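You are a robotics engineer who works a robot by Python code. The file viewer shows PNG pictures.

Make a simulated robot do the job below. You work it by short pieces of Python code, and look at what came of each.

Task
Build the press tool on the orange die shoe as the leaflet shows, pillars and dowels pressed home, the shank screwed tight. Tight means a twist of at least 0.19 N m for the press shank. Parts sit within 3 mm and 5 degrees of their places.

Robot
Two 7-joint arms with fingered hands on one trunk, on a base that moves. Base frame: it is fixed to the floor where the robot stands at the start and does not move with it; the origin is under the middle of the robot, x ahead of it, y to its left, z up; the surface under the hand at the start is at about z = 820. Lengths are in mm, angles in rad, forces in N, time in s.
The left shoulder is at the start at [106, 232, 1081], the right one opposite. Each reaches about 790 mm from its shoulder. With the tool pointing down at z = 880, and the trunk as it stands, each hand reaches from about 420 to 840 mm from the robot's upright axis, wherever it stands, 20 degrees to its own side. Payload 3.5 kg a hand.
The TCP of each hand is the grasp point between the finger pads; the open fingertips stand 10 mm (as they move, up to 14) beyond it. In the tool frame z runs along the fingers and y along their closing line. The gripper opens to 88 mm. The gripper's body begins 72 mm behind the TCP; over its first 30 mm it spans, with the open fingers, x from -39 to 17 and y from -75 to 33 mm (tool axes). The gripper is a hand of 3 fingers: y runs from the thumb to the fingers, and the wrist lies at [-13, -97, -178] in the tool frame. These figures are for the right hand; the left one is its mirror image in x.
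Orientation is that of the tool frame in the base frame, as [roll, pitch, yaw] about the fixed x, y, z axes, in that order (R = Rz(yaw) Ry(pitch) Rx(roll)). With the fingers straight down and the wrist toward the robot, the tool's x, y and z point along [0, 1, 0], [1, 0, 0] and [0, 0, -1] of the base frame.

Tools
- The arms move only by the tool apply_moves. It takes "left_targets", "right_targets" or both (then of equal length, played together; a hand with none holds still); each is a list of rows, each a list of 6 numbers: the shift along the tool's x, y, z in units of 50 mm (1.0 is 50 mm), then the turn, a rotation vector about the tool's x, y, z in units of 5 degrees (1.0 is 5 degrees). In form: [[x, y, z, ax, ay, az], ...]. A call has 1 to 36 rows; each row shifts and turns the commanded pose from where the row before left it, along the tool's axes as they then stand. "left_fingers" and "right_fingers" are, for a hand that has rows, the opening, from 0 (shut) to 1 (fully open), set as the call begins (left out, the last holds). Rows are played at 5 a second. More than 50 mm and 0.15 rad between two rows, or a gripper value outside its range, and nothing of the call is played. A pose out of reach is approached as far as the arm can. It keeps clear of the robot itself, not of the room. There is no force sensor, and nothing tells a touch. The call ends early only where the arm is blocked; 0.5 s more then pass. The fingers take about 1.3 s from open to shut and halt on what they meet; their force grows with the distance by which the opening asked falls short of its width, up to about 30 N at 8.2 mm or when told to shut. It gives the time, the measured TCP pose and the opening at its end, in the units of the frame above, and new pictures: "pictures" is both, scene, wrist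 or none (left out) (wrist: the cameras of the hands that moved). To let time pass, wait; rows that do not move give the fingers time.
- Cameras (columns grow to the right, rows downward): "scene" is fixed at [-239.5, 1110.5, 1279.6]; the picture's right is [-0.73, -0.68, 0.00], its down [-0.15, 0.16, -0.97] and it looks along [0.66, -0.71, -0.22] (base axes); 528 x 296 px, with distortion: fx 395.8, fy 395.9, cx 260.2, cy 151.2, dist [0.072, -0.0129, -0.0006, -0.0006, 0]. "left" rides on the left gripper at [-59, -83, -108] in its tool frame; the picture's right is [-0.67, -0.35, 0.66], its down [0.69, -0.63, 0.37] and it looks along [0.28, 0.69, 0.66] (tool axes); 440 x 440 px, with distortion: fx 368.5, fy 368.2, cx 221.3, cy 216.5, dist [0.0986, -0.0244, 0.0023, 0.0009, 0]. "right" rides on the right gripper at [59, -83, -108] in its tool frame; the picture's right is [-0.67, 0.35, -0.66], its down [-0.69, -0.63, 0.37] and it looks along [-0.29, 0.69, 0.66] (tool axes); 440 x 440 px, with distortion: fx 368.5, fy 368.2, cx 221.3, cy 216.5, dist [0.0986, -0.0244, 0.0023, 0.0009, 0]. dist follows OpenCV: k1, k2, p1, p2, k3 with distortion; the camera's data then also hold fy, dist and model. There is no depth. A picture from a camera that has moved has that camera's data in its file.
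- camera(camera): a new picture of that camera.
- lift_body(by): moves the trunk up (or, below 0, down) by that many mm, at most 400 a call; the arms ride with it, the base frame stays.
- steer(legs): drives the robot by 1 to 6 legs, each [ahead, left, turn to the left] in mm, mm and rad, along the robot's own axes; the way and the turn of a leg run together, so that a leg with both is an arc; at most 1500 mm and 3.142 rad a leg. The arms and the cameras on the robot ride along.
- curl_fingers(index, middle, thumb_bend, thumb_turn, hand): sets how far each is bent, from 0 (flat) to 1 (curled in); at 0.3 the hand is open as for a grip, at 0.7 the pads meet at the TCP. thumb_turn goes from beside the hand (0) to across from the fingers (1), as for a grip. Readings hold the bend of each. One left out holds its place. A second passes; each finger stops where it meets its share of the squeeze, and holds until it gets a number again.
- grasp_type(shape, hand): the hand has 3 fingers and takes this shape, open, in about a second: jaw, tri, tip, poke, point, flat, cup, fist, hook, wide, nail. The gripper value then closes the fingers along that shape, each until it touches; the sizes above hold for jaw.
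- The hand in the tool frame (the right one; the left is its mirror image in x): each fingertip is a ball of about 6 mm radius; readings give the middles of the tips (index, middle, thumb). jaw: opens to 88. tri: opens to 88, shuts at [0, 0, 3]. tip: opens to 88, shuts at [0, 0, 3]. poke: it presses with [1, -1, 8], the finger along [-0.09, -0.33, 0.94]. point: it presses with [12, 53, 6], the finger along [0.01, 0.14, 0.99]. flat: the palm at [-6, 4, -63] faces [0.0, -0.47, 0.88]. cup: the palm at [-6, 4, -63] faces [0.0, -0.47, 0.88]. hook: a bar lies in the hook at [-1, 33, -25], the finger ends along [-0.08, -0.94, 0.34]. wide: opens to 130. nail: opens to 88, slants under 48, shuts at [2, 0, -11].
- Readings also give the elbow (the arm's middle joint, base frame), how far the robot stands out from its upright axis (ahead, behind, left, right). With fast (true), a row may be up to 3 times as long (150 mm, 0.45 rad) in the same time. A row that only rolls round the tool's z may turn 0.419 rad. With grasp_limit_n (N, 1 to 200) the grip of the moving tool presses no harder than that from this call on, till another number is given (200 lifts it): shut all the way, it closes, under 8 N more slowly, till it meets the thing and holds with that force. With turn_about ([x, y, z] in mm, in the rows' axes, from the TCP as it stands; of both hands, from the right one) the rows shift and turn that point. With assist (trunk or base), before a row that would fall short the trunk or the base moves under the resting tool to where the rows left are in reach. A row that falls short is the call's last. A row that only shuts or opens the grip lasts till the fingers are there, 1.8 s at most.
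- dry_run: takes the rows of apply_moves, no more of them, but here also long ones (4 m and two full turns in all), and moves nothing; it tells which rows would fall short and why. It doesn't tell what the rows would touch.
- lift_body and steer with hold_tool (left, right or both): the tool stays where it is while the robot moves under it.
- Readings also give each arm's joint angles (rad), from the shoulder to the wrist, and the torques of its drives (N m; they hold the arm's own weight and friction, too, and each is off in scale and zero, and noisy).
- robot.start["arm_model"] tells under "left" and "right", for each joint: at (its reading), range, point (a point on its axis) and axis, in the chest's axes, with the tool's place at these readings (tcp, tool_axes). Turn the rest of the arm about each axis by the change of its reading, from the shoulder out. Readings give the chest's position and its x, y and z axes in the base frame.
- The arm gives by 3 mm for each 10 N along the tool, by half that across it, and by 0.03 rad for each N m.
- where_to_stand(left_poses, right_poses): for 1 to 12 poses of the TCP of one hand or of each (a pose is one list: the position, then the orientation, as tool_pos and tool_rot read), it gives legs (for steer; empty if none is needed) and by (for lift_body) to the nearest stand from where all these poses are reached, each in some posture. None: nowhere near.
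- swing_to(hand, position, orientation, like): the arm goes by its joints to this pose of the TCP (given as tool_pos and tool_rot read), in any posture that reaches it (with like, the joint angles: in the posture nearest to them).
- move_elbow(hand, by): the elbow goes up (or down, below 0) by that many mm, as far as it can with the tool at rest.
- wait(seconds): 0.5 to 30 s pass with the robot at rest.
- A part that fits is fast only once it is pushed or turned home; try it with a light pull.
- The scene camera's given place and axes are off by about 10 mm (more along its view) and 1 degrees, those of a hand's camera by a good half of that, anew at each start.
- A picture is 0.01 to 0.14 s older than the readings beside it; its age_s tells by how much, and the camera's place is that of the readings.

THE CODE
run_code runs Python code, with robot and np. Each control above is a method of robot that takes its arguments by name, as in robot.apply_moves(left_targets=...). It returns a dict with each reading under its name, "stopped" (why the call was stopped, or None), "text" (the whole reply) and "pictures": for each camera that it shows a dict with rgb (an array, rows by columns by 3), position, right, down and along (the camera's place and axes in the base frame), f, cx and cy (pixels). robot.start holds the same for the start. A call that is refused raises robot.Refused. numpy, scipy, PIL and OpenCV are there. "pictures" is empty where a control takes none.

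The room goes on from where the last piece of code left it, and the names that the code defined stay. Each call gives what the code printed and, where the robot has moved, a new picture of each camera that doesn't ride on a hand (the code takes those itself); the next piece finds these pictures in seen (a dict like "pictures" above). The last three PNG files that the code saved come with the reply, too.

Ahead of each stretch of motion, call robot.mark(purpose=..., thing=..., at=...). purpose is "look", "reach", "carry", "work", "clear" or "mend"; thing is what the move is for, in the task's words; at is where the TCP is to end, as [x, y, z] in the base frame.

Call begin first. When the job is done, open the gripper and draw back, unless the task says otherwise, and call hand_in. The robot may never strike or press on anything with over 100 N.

Request:
begin()

```text
The code runs in /workdir/runs/start0.
t: 0.0
left_tool_pos: [563.3, 112.3, 1145.2]
left_tool_rot: [-3.14, 0.0, 1.572]
left_gripper_width: 87.6
left_shape: jaw
left_bend: [0.3, 0.3, 0.3, 0.97]
left_fingertips: [[-5.0, 49.0, 1.5], [9.2, 49.7, 3.1], [0.1, -50.0, 1.5]]
left_joint angles: [2.032, 0.984, -0.974, 1.635, 2.112, -2.159, 1.813]
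left_joint torques: [11.07, 2.39, 5.19, -1.08, -0.31, 0.11, -0.07]
left_elbow: [354.5, 358.6, 1193.3]
right_tool_pos: [479.0, -291.3, 1154.5]
right_tool_rot: [-3.14, -0.003, 1.572]
right_gripper_width: 87.5
right_shape: jaw
right_bend: [0.3, 0.3, 0.3, 0.97]
right_fingertips: [[5.5, 49.0, 1.8], [-9.7, 50.2, 3.0], [0.4, -50.4, 0.2]]
right_joint angles: [1.859, 1.609, -0.808, 1.939, -2.189, 2.047, -3.009]
right_joint torques: [9.91, 1.76, 4.6, -2.02, -0.17, -0.28, 0.08]
right_elbow: [225.2, -492.9, 1180.3]
trunk travel left (down, up): [-150.0, 305.0]
robot x, y, heading: [4.9, 0.4, -0.001]
stands out: [626.0, 234.0, 429.0, 559.0]
chest position: [48.1, -0.5, 1066.5]
chest axes: [[0.9694, 0.0002, -0.2456], [0.0, 1.0, 0.0007], [0.2456, -0.0007, 0.9694]]
at 0 s; pictures: scene
```

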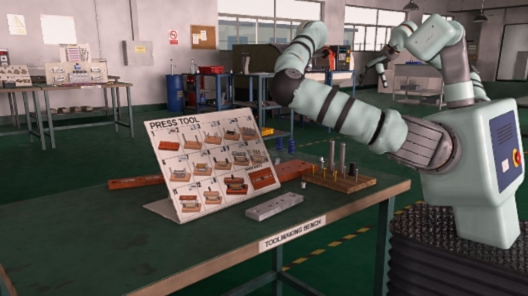

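```python
import numpy as np, cv2
from PIL import Image
def save(p,name,s=2):
    im=Image.fromarray(p['rgb']); im=im.resize((int(im.width*s),int(im.height*s)),Image.LANCZOS); im.save(name)
P={}
for c in ['scene','left','right']:
    r=robot.camera(camera=c)
    p=r['pictures'][c]; P[c]=p
    print(c,{k:v for k,v in p.items() if k!='rgb'})
    save(p,c+'0.png',3 if c=='scene' else 2)
print(robot.start.keys())
print(robot.start['arm_model'])
print(robot.start['text'])
```

```text
scene {'position': array([-239.5, 1110.5, 1279.6]), 'right': array([-0.7333, -0.68  ,  0.    ]), 'down': array([-0.1522,  0.1641, -0.9746]), 'along': array([ 0.6627, -0.7146, -0.2238]), 'f': 395.8, 'cx': 260.2, 'cy': 151.2, 'fy': 395.9, 'dist': array([ 0.072 , -0.0129, -0.0006, -0.0006,  0.    ]), 'model': 'radial', 'age_s': 0.1}
left {'position': array([ 477.2,   54.4, 1252.3]), 'right': array([-0.3496, -0.6701, -0.6547]), 'down': array([-0.6304,  0.6852, -0.3647]), 'along': array([ 0.693 ,  0.2853, -0.662 ]), 'f': 368.5, 'cx': 221.3, 'cy': 216.5, 'fy': 368.2, 'dist': array([ 0.0986, -0.0244,  0.0023,  0.0009,  0.    ]), 'model': 'radial', 'age_s': 0.049}
right {'position': array([ 394.4, -232.5, 1261.7]), 'right': array([ 0.3483, -0.671 ,  0.6545]), 'down': array([-0.6297, -0.6847, -0.3668]), 'along': array([ 0.6944, -0.2843, -0.661 ]), 'f': 368.5, 'cx': 221.3, 'cy': 216.5, 'fy': 368.2, 'dist': array([ 0.0986, -0.0244,  0.0023,  0.0009,  0.    ]), 'model': 'radial', 'age_s': 0.023}
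dict_keys(['stopped', 'text', 't', 'left_tool_pos', 'left_tool_rot', 'left_gripper_width', 'left_shape', 'left_bend', 'left_fingertips', 'left_joint angles', 'left_joint torques', 'left_elbow', 'right_tool_pos', 'right_tool_rot', 'right_gripper_width', 'right_shape', 'right_bend', 'right_fingertips', 'right_joint angles', 'right_joint torques', 'right_elbow', 'trunk travel left (down, up)', 'robot x, y, heading', 'stands out', 'chest position', 'chest axes', 'pictures', 'arm_model'])
{'left': {'at': [2.03121, 0.98506, -0.97407, 1.63625, 2.11185, -2.15897, 1.81322], 'range': [[-1.15192, 2.96706], [-0.40143, 2.56563], [-2.56563, 2.56563], [0.03491, 2.51327], [-2.86234, 2.86234], [-2.86234, 2.86234], [-3.00197, 3.00197]], 'point': [[35.6, 173.7, 0.3], [53.4, 232.6, 27.8], [115.9, 278.1, 74.6], [267.9, 360.2, 198.7], [304.0, 294.4, 258.6], [337.3, 127.2, 351.9], [380.2, 127.2, 317.6]], 'axis': [[0.001, -0.9555, -0.2949], [-0.4478, -0.2641, 0.8542], [-0.6918, -0.503, -0.5181], [0.6888, -0.2439, -0.6827], [-0.1714, 0.8602, -0.4802], [-0.9158, 0.2067, -0.3444], [-0.781, 0.0002, 0.6245]], 'slides': [False, False, False, False, False, False, False], 'tcp': [475.2, 114.4, 203.7], 'tool_axes': [[-0.0007, 1.0, -0.0013], [0.9688, 0.001, 0.2479], [0.2479, -0.001, -0.9688]]}, 'right': {'at': [1.85808, 1.60937, -0.80791, 1.93924, -2.18882, 2.0471, -3.00842], 'range': [[-1.15192, 2.96706], [-0.40143, 2.56563], [-2.56563, 2.56563], [0.03491, 2.51327], [-2.86234, 2.86234], [-2.86234, 2.86234], [-3.00197, 3.00197]], 'point': [[35.6, -172.3, 0.6], [54.6, -232.1, 25.1], [76.8, -313.5, 57.3], [142.3, -490.9, 154.8], [185.9, -444.1, 226.2], [254.1, -302.4, 340.6], [297.1, -302.4, 306.2]], 'axis': [[-0.0013, -0.9551, 0.2962], [0.2869, -0.2841, -0.9149], [0.2463, -0.9011, 0.357], [-0.8471, -0.0211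, 0.5311], [0.3507, 0.7286, 0.5883], [0.3186, 0.8582, -0.4025], [0.781, -0.0001, -0.6245]], 'slides': [False, False, False, False, False, False, False], 'tcp': [392.0, -289.8, 192.3], 'tool_axes': [[-0.0002, 1.0, -0.0004], [0.9688, 0.0003, 0.2479], [0.2479, -0.0003, -0.9688]]}}
t: 0.0
left_tool_pos: [563.3, 112.3, 1145.2]
left_tool_rot: [-3.14, 0.0, 1.572]
left_gripper_width: 87.6
left_shape: jaw
left_bend: [0.3, 0.3, 0.3, 0.97]
left_fingertips: [[-5.0, 49.0, 1.5], [9.2, 49.7, 3.1], [0.1, -50.0, 1.5]]
left_joint angles: [2.032, 0.984, -0.974, 1.635, 2.112, -2.159, 1.813]
left_joint torques: [11.07, 2.39, 5.19, -1.08, -0.31, 0.11, -0.07]
left_elbow: [354.5, 358.6, 1193.3]
right_tool_pos: [479.0, -291.3, 1154.5]
right_tool_rot: [-3.14, -0.003, 1.572]
right_gripper_width: 87.5
right_shape: jaw
right_bend: [0.3, 0.3, 0.3, 0.97]
right_fingertips: [[5.5, 49.0, 1.8], [-9.7, 50.2, 3.0], [0.4, -50.4, 0.2]]
right_joint angles: [1.859, 1.609, -0.808, 1.939, -2.189, 2.047, -3.009]
right_joint torques: [9.91, 1.76, 4.6, -2.02, -0.17, -0.28, 0.08]
right_elbow: [225.2, -492.9, 1180.3]
trunk travel left (down, up): [-150.0, 305.0]
robot x, y, heading: [4.9, 0.4, -0.001]
stands out: [626.0, 234.0, 429.0, 559.0]
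chest position: [48.1, -0.5, 1066.5]
chest axes: [[0.9694, 0.0002, -0.2456], [0.0, 1.0, 0.0007], [0.2456, -0.0007, 0.9694]]
at 0 s; pictures: scene0.png, left0.png, right0.png
```

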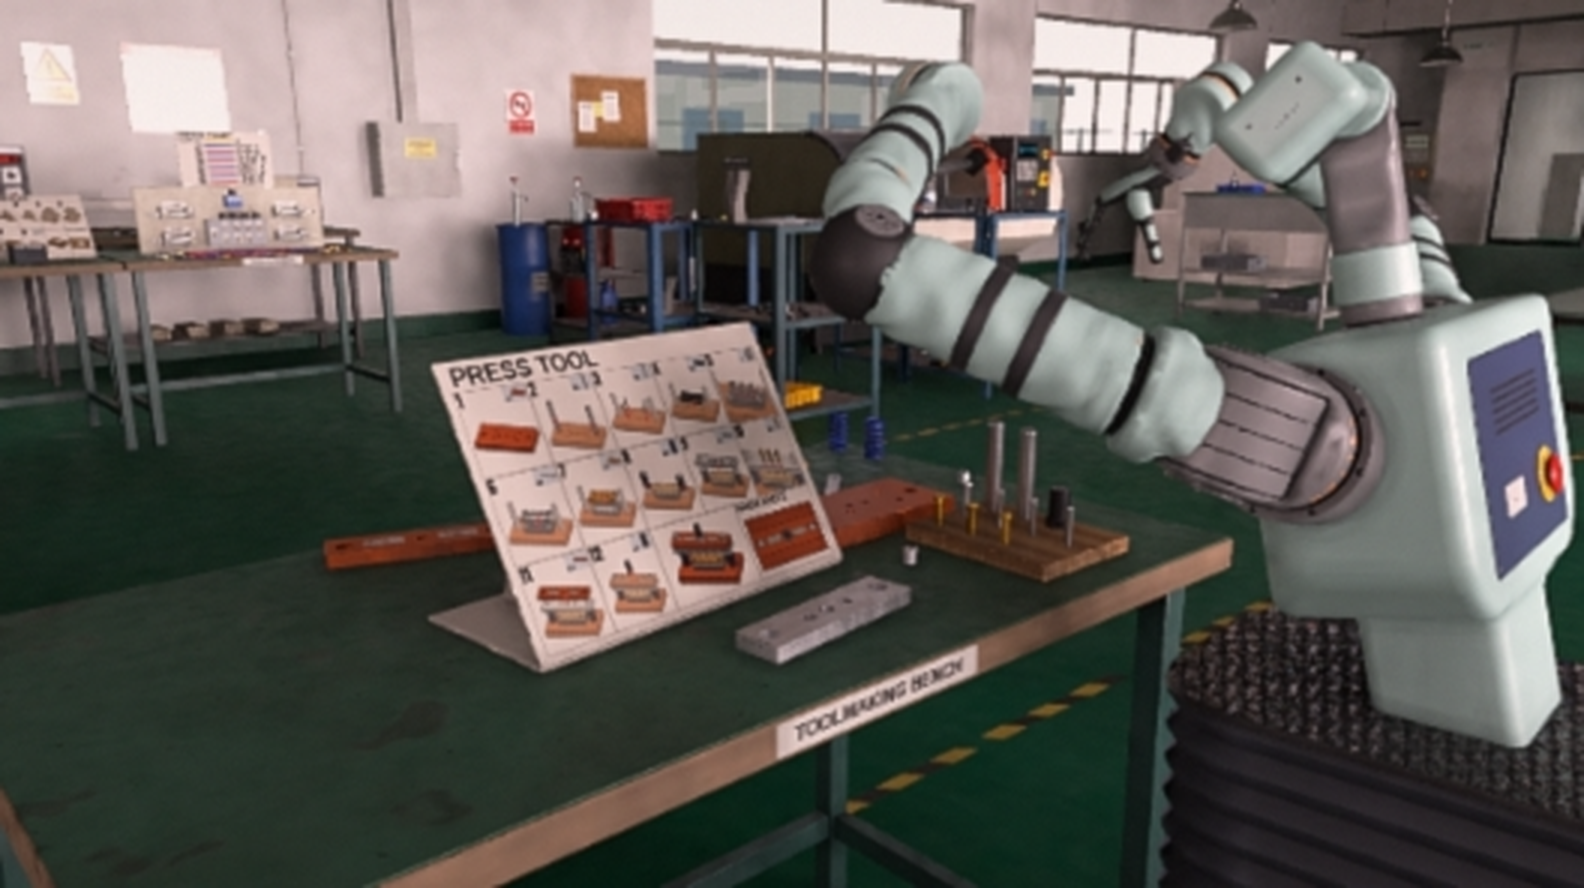

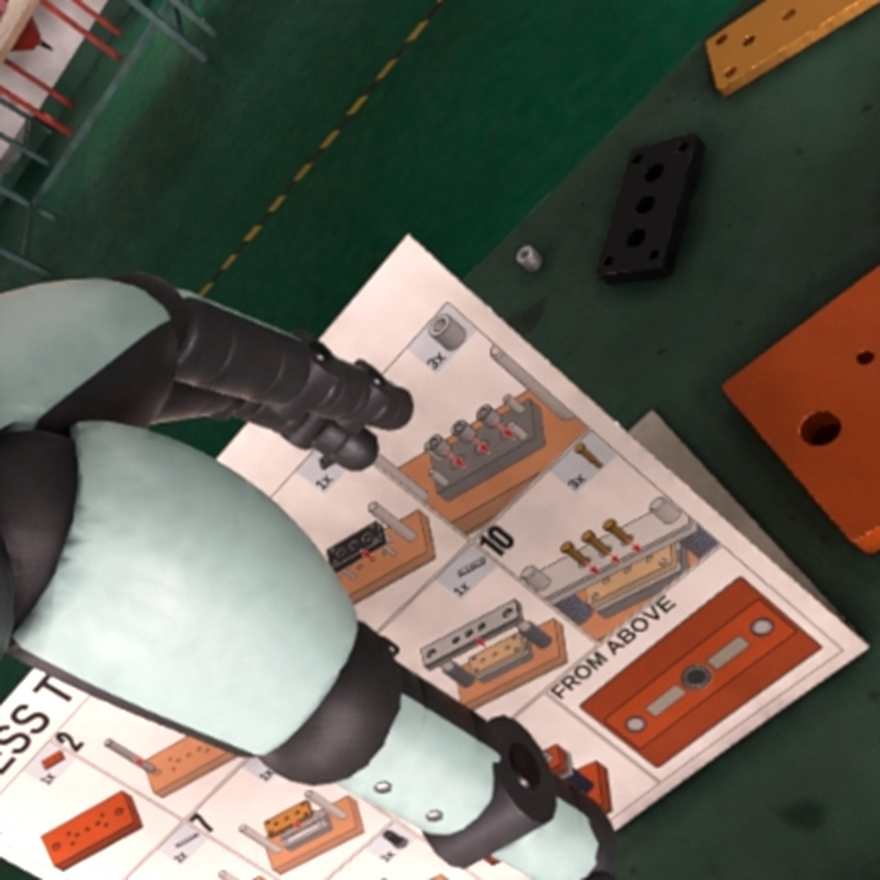

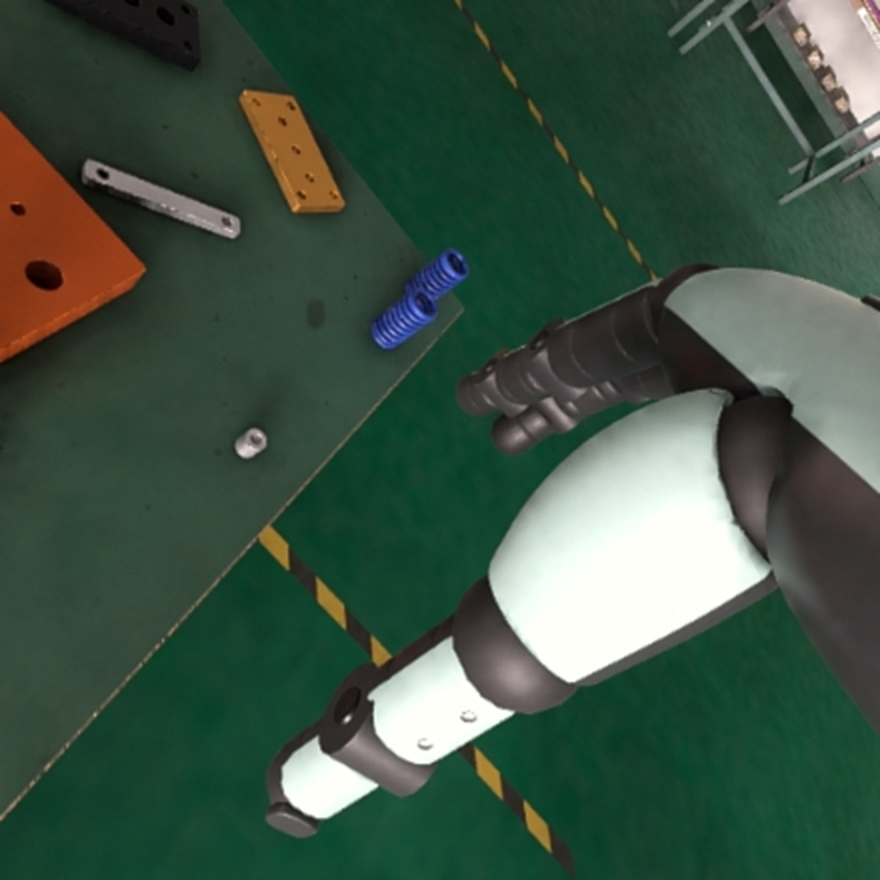

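```python
from scipy.spatial.transform import Rotation as Rot
def Kof(p): return np.array([[p['f'],0,p['cx']],[0,p['fy'],p['cy']],[0,0,1.]])
def Rof(p):
    R=np.array([p['right'],p['down'],p['along']],float)
    u,s,vt=np.linalg.svd(R); return u@vt
def proj(p,X):
    X=np.atleast_2d(np.array(X,float)); Xc=(X-p['position'])@Rof(p).T
    x=Xc[:,0]/Xc[:,2]; y=Xc[:,1]/Xc[:,2]; k1,k2,p1,p2,k3=p['dist']
    r2=x*x+y*y; d=1+k1*r2+k2*r2*r2+k3*r2**3
    xd=x*d+2*p1*x*y+p2*(r2+2*x*x); yd=y*d+p1*(r2+2*y*y)+2*p2*x*y
    uv=np.stack([p['f']*xd+p['cx'],p['fy']*yd+p['cy']],1)
    uv[(Xc[:,2]<=0)|(r2>2)]=-1e4
    return uv
def ray(p,u,v):
    n=cv2.undistortPoints(np.array([[[u,v]]],float),Kof(p),np.array(p['dist'],float))[0,0]
    d=Rof(p).T@np.array([n[0],n[1],1]); return d/np.linalg.norm(d)
def onz(p,u,v,z):
    d=ray(p,u,v); t=(z-p['position'][2])/d[2]; return p['position']+t*d
def tri(obs):
    A=np.zeros((3,3));b=np.zeros(3)
    for p,u,v in obs:
        d=ray(p,u,v);M=np.eye(3)-np.outer(d,d);A+=M;b+=M@p['position']
    X=np.linalg.solve(A,b)
    return X,[np.round(proj(p,X)[0]-[u,v],1) for p,u,v in obs]
def shot(c,n=6):
    ps=[robot.camera(camera=c)['pictures'][c] for i in range(n)]
    p=dict(ps[-1]); p['rgb']=np.mean([q['rgb'].astype(float) for q in ps],0).round().astype(np.uint8); return p
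def ortho(p,z,x0,x1,y0,y1,s=2,grid=50,name=None,gam=1):
    # up = +x, left = +y
    xs=np.arange(x1,x0,-1/s); ys=np.arange(y1,y0,-1/s)
    X,Y=np.meshgrid(xs,ys,indexing='ij')
    uv=proj(p,np.stack([X.ravel(),Y.ravel(),np.full(X.size,z)],1)).astype(np.float32)
    im=cv2.remap(p['rgb'],uv[:,0].reshape(X.shape),uv[:,1].reshape(X.shape),cv2.INTER_CUBIC)
    if gam!=1: im=(255*(im/255.)**gam).astype(np.uint8)
    im=np.ascontiguousarray(im)
    if grid:
        ov=im.copy()
        for x in np.arange(np.ceil(x0/grid)*grid,x1,grid):
            r=int(round((x1-x)*s)); cv2.line(ov,(0,r),(im.shape[1],r),(255,255,0),1); cv2.putText(im,str(int(x)),(2,r-2),0,0.4,(255,255,0),1);cv2.putText(ov,str(int(x)),(2,r-2),0,0.4,(255,255,0),1)
        for y in np.arange(np.ceil(y0/grid)*grid,y1,grid):
            c=int(round((y1-y)*s)); cv2.line(ov,(c,0),(c,im.shape[0]),(255,255,0),1); cv2.putText(im,str(int(y)),(c+2,12),0,0.4,(255,255,0),1);cv2.putText(ov,str(int(y)),(c+2,12),0,0.4,(255,255,0),1)
        im=cv2.addWeighted(im,0.7,ov,0.3,0)
    if name: Image.fromarray(im).save(name)
    return im
def crop(p,u0,v0,u1,v1,s,name,gam=1,grid=0):
    a=p['rgb'][v0:v1,u0:u1]
    a=cv2.resize(a,None,fx=s,fy=s,interpolation=cv2.INTER_CUBIC)
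    if gam!=1: a=(255*(a/255.)**gam).astype(np.uint8)
    a=np.ascontiguousarray(a)
    if grid:
        for u in range((u0//grid+1)*grid,u1,grid):
            c=int((u-u0+.5)*s); cv2.line(a,(c,0),(c,8),(255,255,0),1); cv2.putText(a,str(u),(c-10,20),0,0.4,(255,255,0),1)
        for v in range((v0//grid+1)*grid,v1,grid):
            r=int((v-v0+.5)*s); cv2.line(a,(0,r),(8,r),(255,255,0),1); cv2.putText(a,str(v),(10,r+4),0,0.4,(255,255,0),1)
    if name: Image.fromarray(a).save(name)
    return a
S0=shot('scene',16);L0=shot('left',8);R0=shot('right',8)
crop(S0,135,100,290,230,8,'a.png')
crop(S0,235,125,395,230,8,'b.png',gam=0.8,grid=10)
a=ortho(L0,820,300,1000,-450,550,1.2);b=ortho(R0,820,300,1000,-450,550,1.2)
Image.fromarray(np.vstack([a,b])).save('c.png')
```

```text
at 0 s; pictures: a.png, b.png, c.png
```

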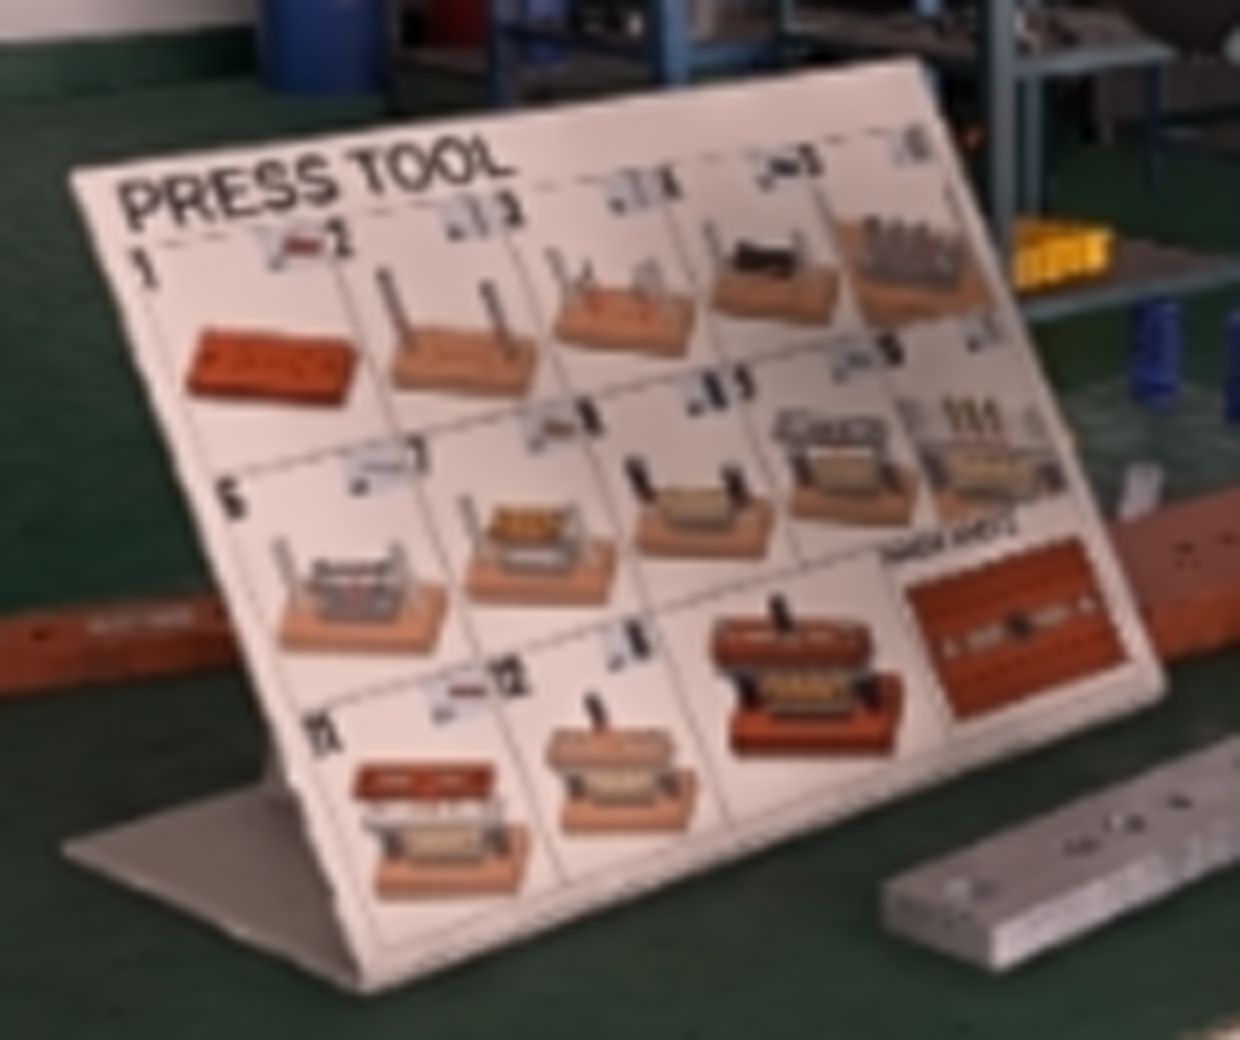

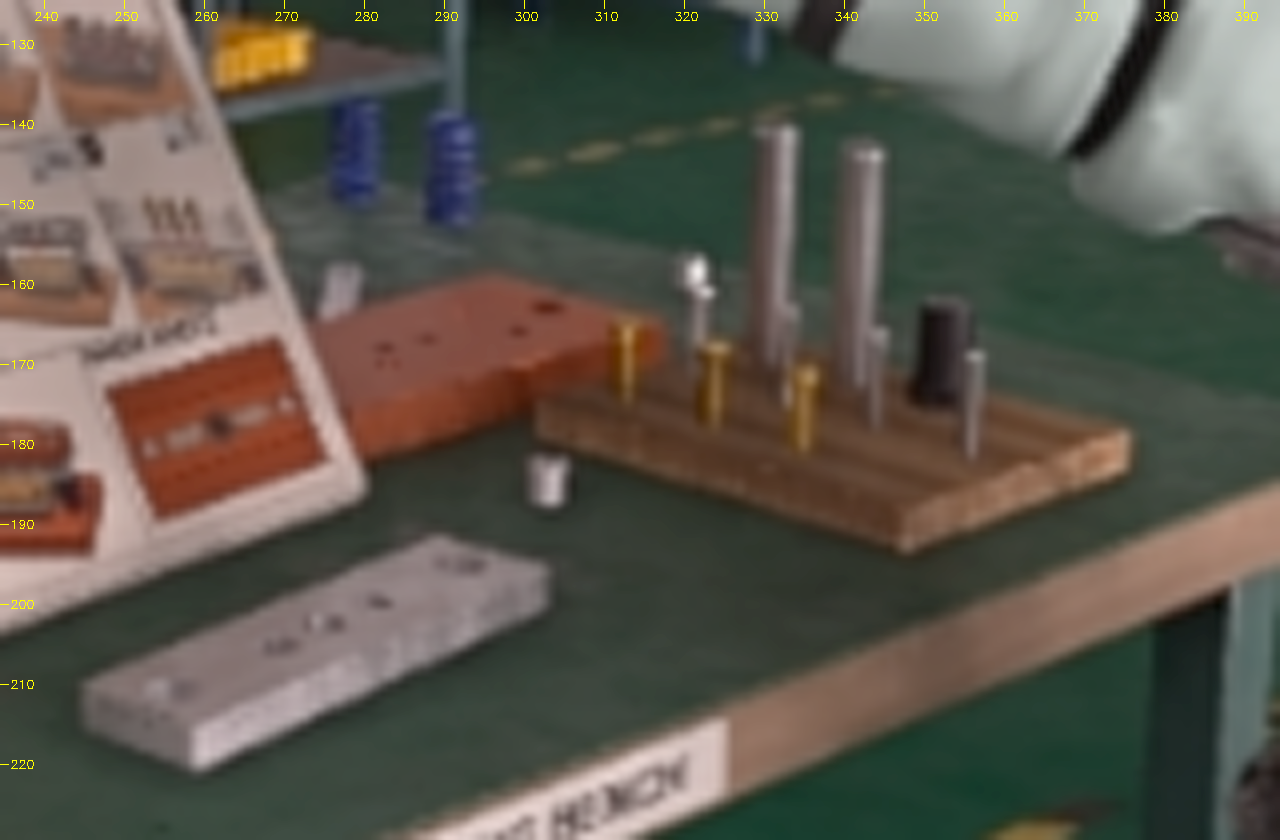

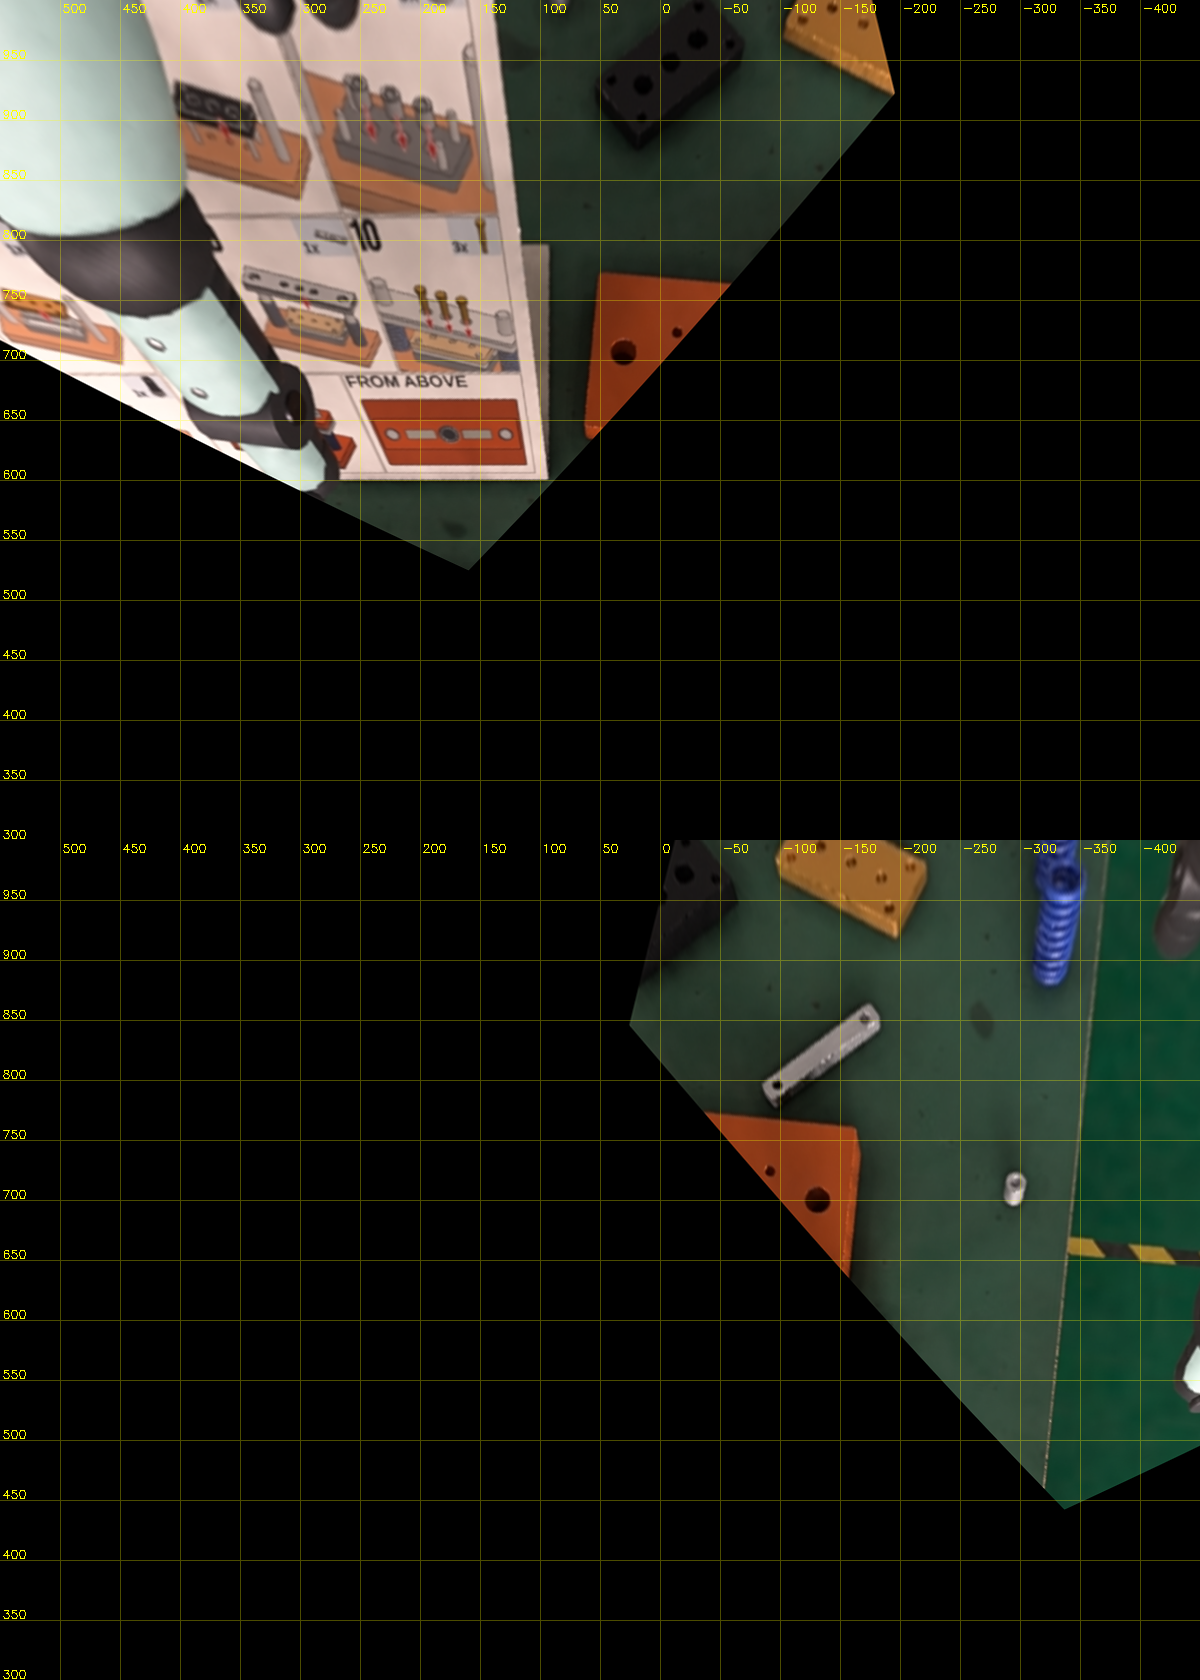

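```python
ortho(S0,820,250,1150,-450,900,1.0,name='a.png',gam=0.7)
for n,(u,v) in dict(rack_fl=(302,179.5),rack_nl=(348,193.5),rack_nr=(375.5,182.5),bush=(303,187),pp1=(259,220.5),pp2=(302.5,200),pp3=(245,214.5),leafL=(180,223.5),leafR=(280,186.5),top1=(109,189.5),top2=(164,184),edge1=(410,180),edge2=(130,293),spr1=(279,150),spr2=(291,152.5)).items():
    print(n,onz(S0,u,v,820).round())
a=ortho(L0,820,500,1200,-450,550,1.2,gam=.7);b=ortho(R0,820,500,1200,-450,550,1.2,gam=.7)
Image.fromarray(np.vstack([a,b])).save('c.png')
```

```text
rack_fl [ 660. -103.  820.]
rack_nl [440. -78. 820.]
rack_nr [ 431. -264.  820.]
bush [600. -29. 820.]
pp1 [505. 313. 820.]
pp2 [517.  85. 820.]
pp3 [568. 308. 820.]
leafL [658. 483. 820.]
leafR [667.  25. 820.]
top1 [1101.  470.  820.]
top2 [1011.  300.  820.]
edge1 [ 349. -386.  820.]
edge2 [446. 757. 820.]
spr1 [1068. -445.  820.]
spr2 [ 986. -442.  820.]
at 0 s; pictures: a.png, c.png
```

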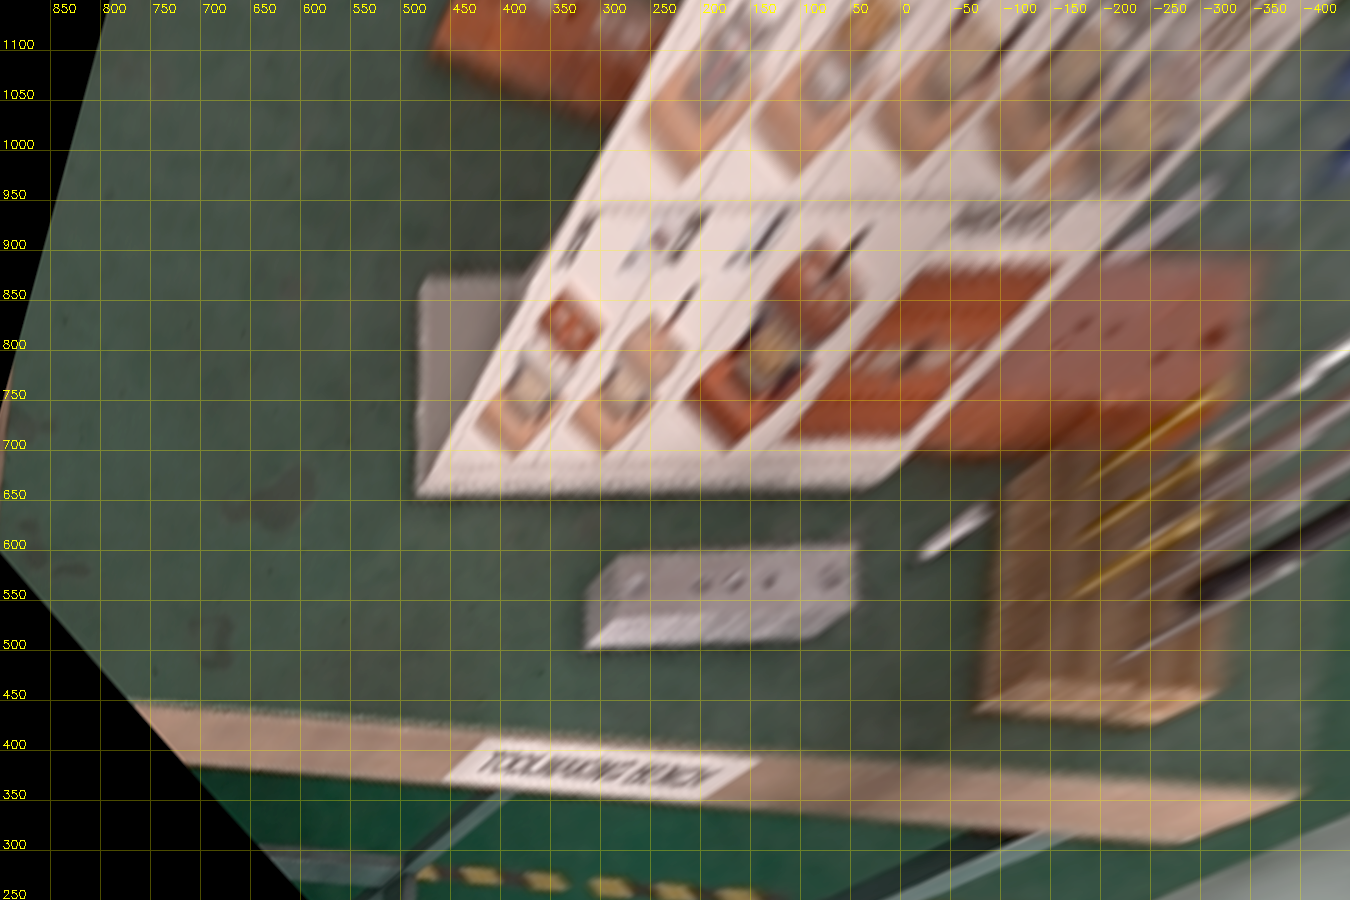

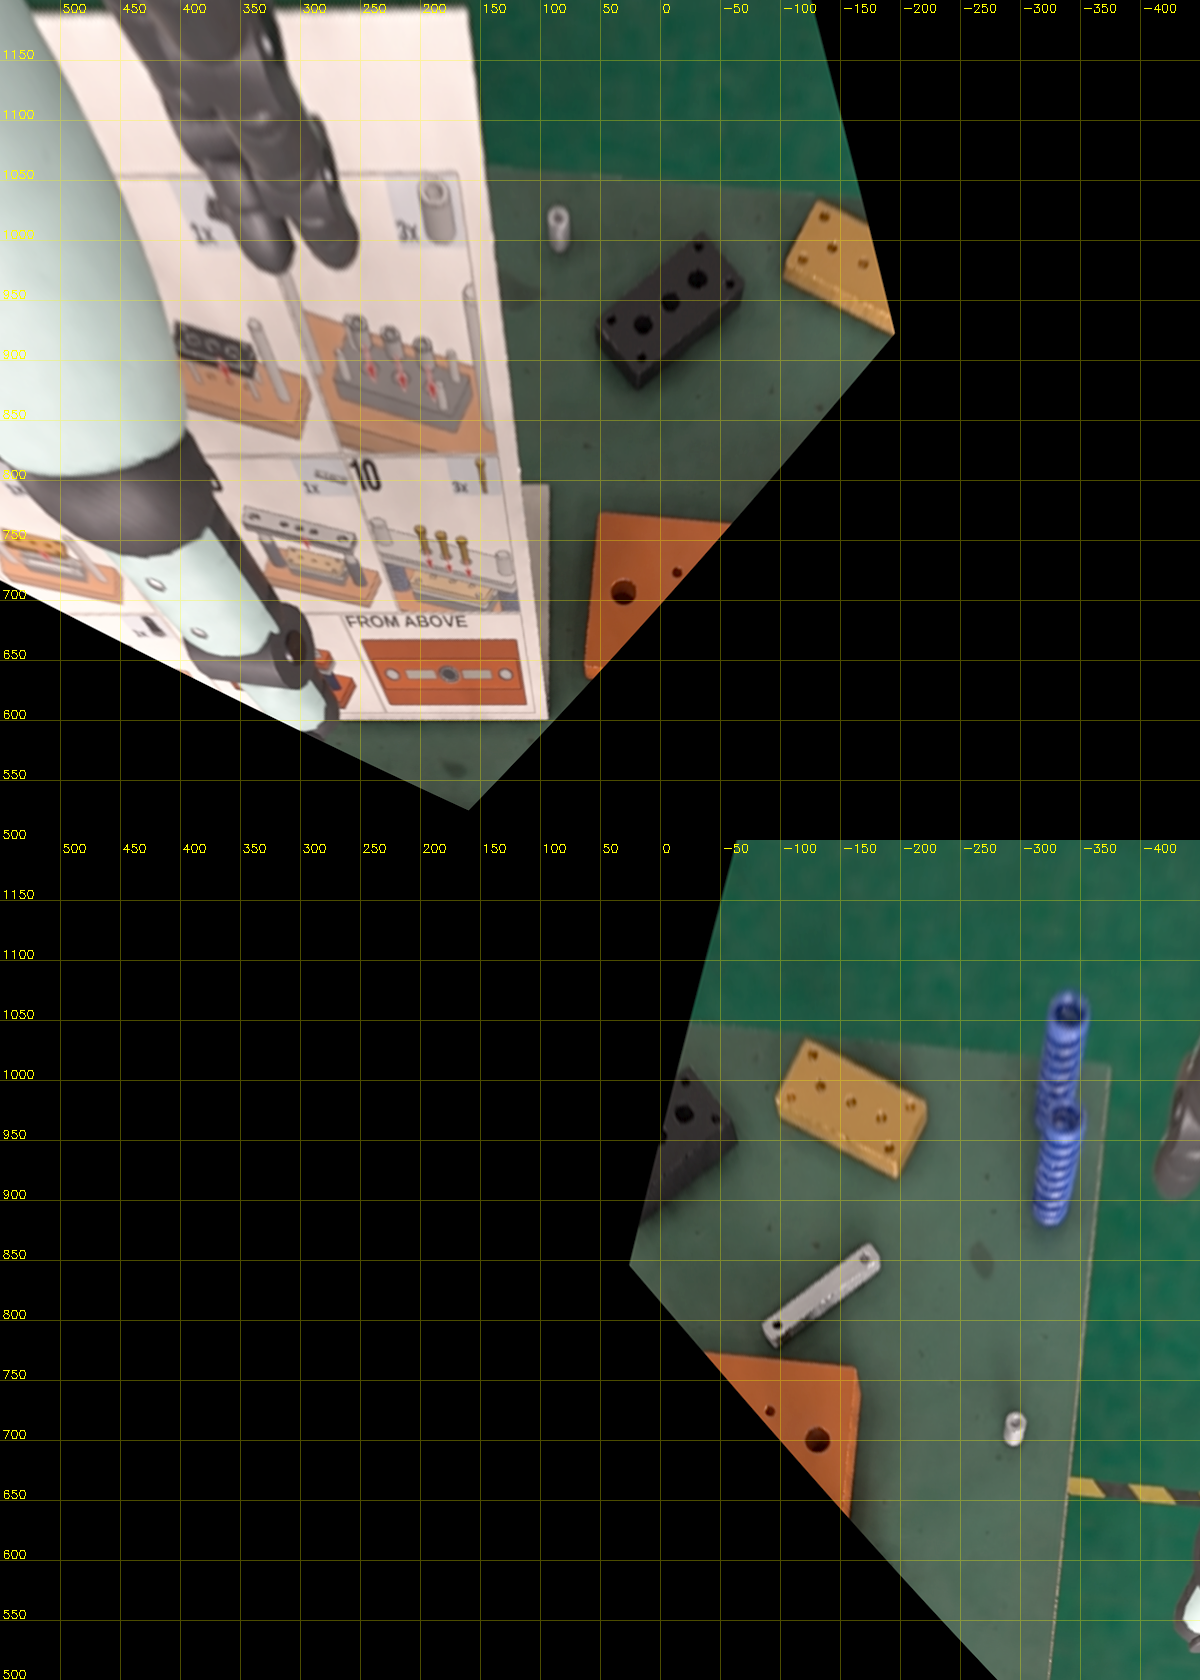

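```python
print(tri([(S0,249.5,107.3),(L0,203.5,117.2)]), tri([(S0,280.3,186),(L0,433.5,323.5)]))
print(onz(L0,433.5,323.5,820))
ST=dict(robot.start)
def Rm(rpy): return Rot.from_euler('xyz',rpy).as_matrix()
def rpy(R): return Rot.from_matrix(R).as_euler('xyz')
RD=np.array([[0,1,0],[1,0,0],[0,0,-1.]]).T
def Rz(d): return Rot.from_euler('z',d,degrees=True).as_matrix()
def Ry(d): return Rot.from_euler('y',d,degrees=True).as_matrix()
def Rx(d): return Rot.from_euler('x',d,degrees=True).as_matrix()
def meas(h): return np.array(ST[h+'_tool_pos'],float),Rm(ST[h+'_tool_rot'])
CMD={h:meas(h) for h in ['left','right']}
print(robot.start['right_tool_pos'],robot.start['right_tool_rot'])
for nm,h,p in [('shoe','right',[680,-50,870]),('rack','right',[420,-100,870]),('dieblock','right',[930,-5,835]),('bushfar','right',[1000,85,835]),('stripper','right',[965,-160,830]),('spring','right',[965,-328,860]),('top','left',[1000,450,835])]:
    r=robot.where_to_stand(**{h+'_poses':[p+list(rpy(RD))]})
    print(nm,r['text'])
```

```text
(array([ 742.28766083,   97.75767918, 1105.55453727]), [array([1.9, 3. ]), array([-14.6,  -6.7])]) (array([597.75661552,  95.45909493, 851.7757575 ]), [array([1.9, 0.6]), array([-8.4, -2.9])])
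[600.97528     94.57401961 820.        ]
[479.0, -291.3, 1154.5] [-3.14, -0.003, 1.572]
shoe legs: []
by: -100.0
rack legs: []
by: 0.0
dieblock legs: [[225.0, 75.0, 0.0], [0.0, 0.0, 0.262]]
by: 0.0
bushfar legs: [[225.0, 225.0, 0.0], [0.0, 0.0, 0.524]]
by: 0.0
stripper legs: [[225.0, 0.0, 0.0], [0.0, 0.0, 0.524]]
by: 0.0
spring legs: [[225.0, 0.0, 0.0], [0.0, 0.0, 0.524]]
by: 0.0
top legs: [[300.0, 300.0, 0.0], [0.0, 0.0, -0.262]]
by: 0.0
at 0 s; pictures: scene
```

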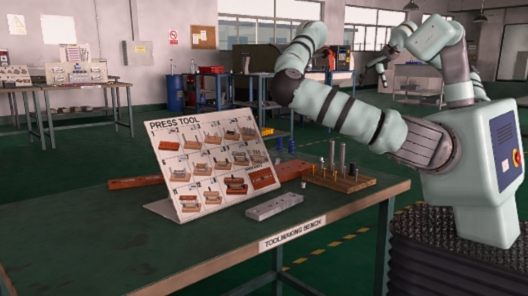

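```python
from scipy.optimize import least_squares
AM=robot.start['arm_model']
def chest(st=None):
    st=st or ST
    return np.array(st['chest position'],float),np.array(st['chest axes'],float).T
def fk(h,q,ch=None,full=False):
    m=AM[h]; R=np.eye(3); t=np.zeros(3); pts=[]
    for i in range(7):
        a=np.array(m['axis'][i]);a/=np.linalg.norm(a);p=np.array(m['point'][i])
        pts.append(R@p+t)
        Ri=Rot.from_rotvec(a*(q[i]-m['at'][i])).as_matrix()
        t=R@(p-Ri@p)+t; R=R@Ri
    cp,cR=ch or chest()
    P=cR@(R@np.array(m['tcp'])+t)+cp; RR=cR@R@np.array(m['tool_axes']).T
    if full: return P,RR,np.array([cR@x+cp for x in pts])
    return P,RR
for h in ['left','right']:
    print(fk(h,ST[h+'_joint angles'],full=True))
def ik(h,p,R,q0=None,ch=None,w=0.5):
    q0=np.array(ST[h+'_joint angles'] if q0 is None else q0,float); rg=np.array(AM[h]['range'])
    def f(q):
        P,RR=fk(h,q,ch)
        return np.r_[P-p,300*Rot.from_matrix(RR@R.T).as_rotvec(),w*(q-q0)]
    s=least_squares(f,np.clip(q0,rg[:,0]+.031,rg[:,1]-.031),bounds=(rg[:,0]+.03,rg[:,1]-.03),max_nfev=60)
    return s.x,np.linalg.norm(s.fun[:6])
np.set_printoptions(precision=2,suppress=True,linewidth=160)
for p in [[450,-100,950],[680,-50,870],[680,30,1050]]:
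    for yaw in [-30,0,30,60,90]:
        q,e=ik('right',np.array(p),Rz(yaw)@RD); print(p,yaw,q,round(e,1),fk('right',q,full=True)[2][3].round())
```

```text
(array([ 558.81909079,  113.45686451, 1147.6465133 ]), array([[-5.57071255e-04,  1.00003910e+00,  2.45868608e-03],
       [ 1.00000091e+00,  5.80412533e-04, -6.53191699e-04],
       [-7.68238071e-04,  2.45930656e-03, -1.00003928e+00]]), array([[  82.68432   ,  173.20691   , 1058.16905   ],
       [ 106.69012428,  232.08704125, 1080.51189457],
       [ 178.81290421,  277.47330994, 1110.60410515],
       [ 356.70026702,  359.28514822, 1193.73380333],
       [ 406.38347042,  293.46479267, 1242.93168676],
       [ 461.52782017,  126.2358575 , 1325.17598898],
       [ 494.69459172,  126.23719978, 1281.39203866]]))
(array([ 475.37990457, -290.21405276, 1156.75661654]), array([[-1.13308644e-03,  1.00003579e+00,  3.28180683e-03],
       [ 9.99999692e-01,  1.16173626e-03,  1.53885833e-04],
       [ 8.44574928e-05,  3.28203928e-03, -1.00003668e+00]]), array([[  82.758     , -172.7933    , 1058.21767   ],
       [ 107.19283737, -232.60145648, 1077.27725245],
       [ 136.65225469, -314.00253549, 1103.0016923 ],
       [ 224.14479671, -491.40715428, 1181.36490487],
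       [ 283.88660401, -444.63404482, 1239.95429435],
       [ 377.97212241, -302.97822579, 1334.29348679],
       [ 411.24737633, -302.92970497, 1290.41541466]]))
[450, -100, 950] -30 [ 1.87  0.9  -1.28  2.24 -2.83  2.46 -1.91] 0.0 [ 379. -349. 1140.]
[450, -100, 950] 0 [ 1.67  1.04 -1.08  2.35 -2.74  2.09 -2.23] 0.0 [ 359. -399. 1104.]
[450, -100, 950] 30 [ 1.46  1.15 -0.87  2.34 -2.46  1.66 -2.64] 0.0 [ 330. -438. 1073.]
[450, -100, 950] 60 [ 2.38  1.29 -2.05  2.24 -1.58  0.57 -2.97] 7.5 [ 283. -420. 1239.]
[450, -100, 950] 90 [ 2.65  0.98 -2.54  1.97 -2.83 -0.68 -1.38] 10.3 [ 292. -338. 1298.]
[680, -50, 870] -30 [ 1.72  0.46 -1.28  1.09 -2.83  1.83 -2.17] 0.0 [ 409. -236. 1059.]
[680, -50, 870] 0 [ 1.59  0.58 -1.11  1.27 -2.73  1.53 -2.54] 0.0 [ 402. -286. 1034.]
[680, -50, 870] 30 [ 1.67  0.7  -1.29  1.24 -2.14  1.07 -2.97] 0.0 [ 399. -312. 1064.]
[680, -50, 870] 60 [ 2.05  0.77 -2.01  1.48 -1.57  0.36 -2.97] 76.8 [ 388. -305. 1162.]
[680, -50, 870] 90 [ 1.86  0.29 -2.24  0.2  -2.63 -1.6  -1.01] 2.1 [ 406. -189. 1062.]
[680, 30, 1050] -30 [ 2.16  0.12 -1.26  0.4  -2.66  1.93 -2.55] 0.0 [ 369. -104. 1160.]
[680, 30, 1050] 0 [ 2.06  0.4  -1.2   0.86 -2.47  1.69 -2.74] 0.0 [ 396. -189. 1158.]
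[680, 30, 1050] 30 [ 2.25  0.58 -1.72  1.04 -1.57  1.07 -2.97] 16.9 [ 379. -229. 1212.]
[680, 30, 1050] 60 [ 2.25  0.74 -1.77  1.43 -1.57  0.71 -2.97] 104.2 [ 371. -278. 1222.]
[680, 30, 1050] 90 [ 2.39  0.76 -2.05  1.67 -1.57  0.24 -2.97] 195.1 [ 352. -278. 1253.]
at 0 s; pictures: none, as the robot has not moved
```

```python
from scipy.spatial.transform import Slerp
CAMT={}
for h,p in [('left',L0),('right',R0)]:
    P_,R_=meas(h); CAMT[h]=(R_.T@(p['position']-P_), Rof(p)@R_)
print(CAMT)
def virt(h,P_,R_):
    p=dict(L0 if h=='left' else R0); t,Rc=CAMT[h]; Rw=Rc@R_.T
    p['position']=np.array(P_)+R_@t; p['right'],p['down'],p['along']=Rw; return p
def seg(a,b,step=40,astep=0.13,ease=True):
    d=np.linalg.norm(b[0]-a[0]); rv=Rot.from_matrix(a[1].T@b[1]).as_rotvec(); an=np.linalg.norm(rv)
    n=max(1,int(np.ceil(max(d/step,an/astep)-1e-6)))
    if ease and n>=3:
        w=np.ones(n+1); w[0]=w[-1]=0.5; s=np.cumsum(w)/w.sum()
    else: s=np.arange(1,n+1)/n
    return [(a[0]+k*(b[0]-a[0]),a[1]@Rot.from_rotvec(k*rv).as_matrix()) for k in s]
def path(h,wps,step=40,start=None):
    cur=start or CMD[h]; out=[]
    for w in wps:
        p=np.array(w[0],float); R=cur[1] if len(w)<2 or w[1] is None else w[1]
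        st=w[2] if len(w)>2 else step
        out+=seg(cur,(p,R),st,ease=len(wps)==1); cur=(p,R)
    return out
def torows(cur,poses):
    rows=[]
    for p,R in poses:
        rows.append([float(x) for x in np.r_[cur[1].T@(p-cur[0])/50,np.degrees(Rot.from_matrix(cur[1].T@R).as_rotvec())/5]]); cur=(p,R)
    return rows
LOG=[]
def upd(r):
    for k,v in r.items():
        if k not in('pictures','text'): ST[k]=v
    if r.get('stopped'): print('STOPPED:',r['stopped'])
    return r
def err(h):
    P_,R_=meas(h); return P_-CMD[h][0], np.degrees(Rot.from_matrix(R_@CMD[h][1].T).as_rotvec())
def show(h):
    e=err(h); print(h,'t',ST['t'],'pos',meas(h)[0],'err',e[0],'deg',e[1],'w',ST[h+'_gripper_width'],'q',np.array(ST[h+'_joint angles']))
def go(left=None,right=None,lf=None,rf=None,step=40,quiet=False,pad=0,**kw):
    ps={h:path(h,w,step) for h,w in [('left',left),('right',right)] if w is not None}
    n=max(max(len(v) for v in ps.values())+pad,1); a={}
    for h,v in ps.items():
        v+= [v[-1] if v else CMD[h]]*(n-len(v)); a[h+'_targets']=torows(CMD[h],v)
    if lf is not None:a['left_fingers']=lf
    if rf is not None:a['right_fingers']=rf
    r=upd(robot.apply_moves(**a,**kw))
    for h,v in ps.items():
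        CMD[h]=v[-1]
        if not quiet: show(h)
    extra=[l for l in r['text'].split('\n') if not any(l.startswith(k) for k in ['t:','left_','right_','trunk travel','robot x','stands out','chest '])]
    if extra: print(extra)
    LOG.append(r['text']); return r
def dry(h,wps,step=40):
    return robot.dry_run(**{h+'_targets':torows(CMD[h],path(h,wps,step))})['text']
mask=np.zeros((440,440),np.uint8)
cv2.fillPoly(mask,[np.array([(0,135),(90,138),(210,190),(195,240),(130,230),(185,310),(275,365),(312,425),(300,440),(220,440),(130,380),(0,335)])],1)
MASK={'left':mask,'right':mask[:,::-1]}
rng=np.random.default_rng(0)
a=np.radians(25); G=np.array([[601+s*np.sin(a),y,822+s*np.cos(a)] for s in np.linspace(10,260,8) for y in np.linspace(250,515,9)])
best=[]
for i in range(6000):
    P_=np.array([rng.uniform(400,500),rng.uniform(250,480),rng.uniform(1000,1180)]); yaw=rng.uniform(-50,10);pit=rng.uniform(-35,5)
    R_=Rz(yaw)@Ry(pit)@RD; p=virt('left',P_,R_); uv=proj(p,G).round().astype(int)
    ok=(uv>3).all(1)&(uv<437).all(1); ok[ok]&=mask[uv[ok,1],uv[ok,0]]==0
    d=np.linalg.norm(G.mean(0)-p['position'])
    best.append((ok.mean()-d/2500,ok.mean(),d,P_.round(),round(yaw),round(pit)))
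best.sort(key=lambda x:-x[0])
for b in best[:6]:print(b)
```

```text
{'left': (array([ -57.8 ,  -86.34, -106.96]), array([[-0.67, -0.35,  0.66],
       [ 0.69, -0.63,  0.37],
       [ 0.28,  0.69,  0.66]])), 'right': (array([  59.22,  -84.7 , -106.89]), array([[-0.67,  0.35, -0.66],
       [-0.69, -0.63,  0.37],
       [-0.29,  0.7 ,  0.66]]))}
(np.float64(0.7804446189135177), np.float64(0.9583333333333334), np.float64(444.7217860495391), array([ 451.,  463., 1152.]), -21, -10)
(np.float64(0.7715629923845654), np.float64(0.9444444444444444), np.float64(432.2036301496976), array([ 483.,  453., 1166.]), -21, 0)
(np.float64(0.7680378286937721), np.float64(0.9583333333333334), np.float64(475.738761598903), array([ 412.,  466., 1152.]), -23, -18)
(np.float64(0.7674433894004777), np.float64(0.9583333333333334), np.float64(477.2248598321389), array([ 412.,  478., 1149.]), -25, -14)
(np.float64(0.7665696886856181), np.float64(0.9583333333333334), np.float64(479.40911161928807), array([ 434.,  471., 1179.]), -26, -8)
(np.float64(0.7660883620427593), np.float64(0.9305555555555556), np.float64(411.16798378199076), array([ 481.,  459., 1135.]), -20, -1)
at 0 s; pictures: none, as the robot has not moved
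```

```python
def vis(h,P_,R_,G):
    p=virt(h,P_,R_); uv=proj(p,G).round().astype(int)
    ok=(uv>3).all(1)&(uv<437).all(1); ok[ok]&=MASK[h][uv[ok,1],uv[ok,0]]==0
    return ok,uv
G=np.array([[x,y,850] for x in np.linspace(410,590,6) for y in np.linspace(-165,-20,6)]+[[x,y,845] for x in (640,680,720) for y in np.linspace(-140,40,6)])
best=[]
for i in range(6000):
    P_=np.array([rng.uniform(340,480),rng.uniform(-280,-60),rng.uniform(1030,1150)]); yaw=rng.uniform(-10,40);pit=rng.uniform(0,35);ro=rng.uniform(-10,25)
    R_=Rz(yaw)@Ry(pit)@Rx(ro)@RD; ok,uv=vis('right',P_,R_,G)
    best.append((ok.mean()-(P_[2]-1000)/1500-(abs(pit)+abs(ro))/500,ok.mean(),P_.round(),round(yaw),round(pit),round(ro)))
best.sort(key=lambda x:-x[0])
for b in best[:10]:
    q,e=ik('right',b[2],Rz(b[3])@Ry(b[4])@Rx(b[5])@RD);print(b,q,round(e,1))
print(dry('left',[([451,463,1152],Rz(-21)@Ry(-10)@RD)]))
```

```text
(np.float64(0.9682932731593966), np.float64(1.0), array([ 351., -152., 1033.]), 12, 2, 3) [ 1.44  1.02 -0.28  2.48 -2.79  2.78 -2.97] 20.9
(np.float64(0.9559825427227001), np.float64(1.0), array([ 365., -115., 1040.]), 13, 3, -6) [ 1.92  1.15 -0.87  2.48 -2.34  2.21 -2.44] 0.0
(np.float64(0.9554785990439273), np.float64(1.0), array([ 366., -253., 1037.]), 31, 9, 1) [ 2.94  1.88 -2.23  2.45 -1.71  1.42 -2.97] 22.9
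(np.float64(0.951589170454033), np.float64(1.0), array([ 407., -257., 1034.]), 38, 8, -5) [ 2.94  1.72 -2.35  2.4  -1.76  1.21 -2.97] 41.1
(np.float64(0.9488972067343124), np.float64(1.0), array([ 370., -113., 1034.]), 12, 6, -9) [ 1.96  1.1  -0.95  2.43 -2.35  2.26 -2.48] 0.0
(np.float64(0.9398962728674425), np.float64(1.0), array([ 358., -267., 1068.]), 35, 2, -5) [ 1.14  2.04 -0.23  2.48 -1.57  1.32 -2.97] 43.9
(np.float64(0.9396515433948718), np.float64(0.9814814814814815), array([ 352., -105., 1041.]), -3, 4, 3) [ 1.76  0.95 -0.64  2.48 -2.8   2.82 -2.5 ] 0.1
(np.float64(0.9379580825917843), np.float64(0.9814814814814815), array([ 365., -174., 1050.]), 17, 2, 4) [ 1.32  1.11 -0.12  2.48 -2.57  2.57 -2.97] 1.3
(np.float64(0.9375233820744584), np.float64(0.9814814814814815), array([ 357., -174., 1030.]), 11, 2, 9) [ 1.23  1.05 -0.06  2.48 -2.69  2.68 -2.97] 19.1
(np.float64(0.9372307168909374), np.float64(1.0), array([ 380., -153., 1038.]), 21, 9, -10) [ 1.85  1.29 -0.86  2.41 -2.22  2.11 -2.73] 0.0
every row is in reach
left fingertips at the last pose, as now bent (base frame): [[492.0, 442.0, 1159.0], [498.0, 455.0, 1158.0], [403.0, 482.0, 1143.0]]
at 0 s; pictures: scene
```

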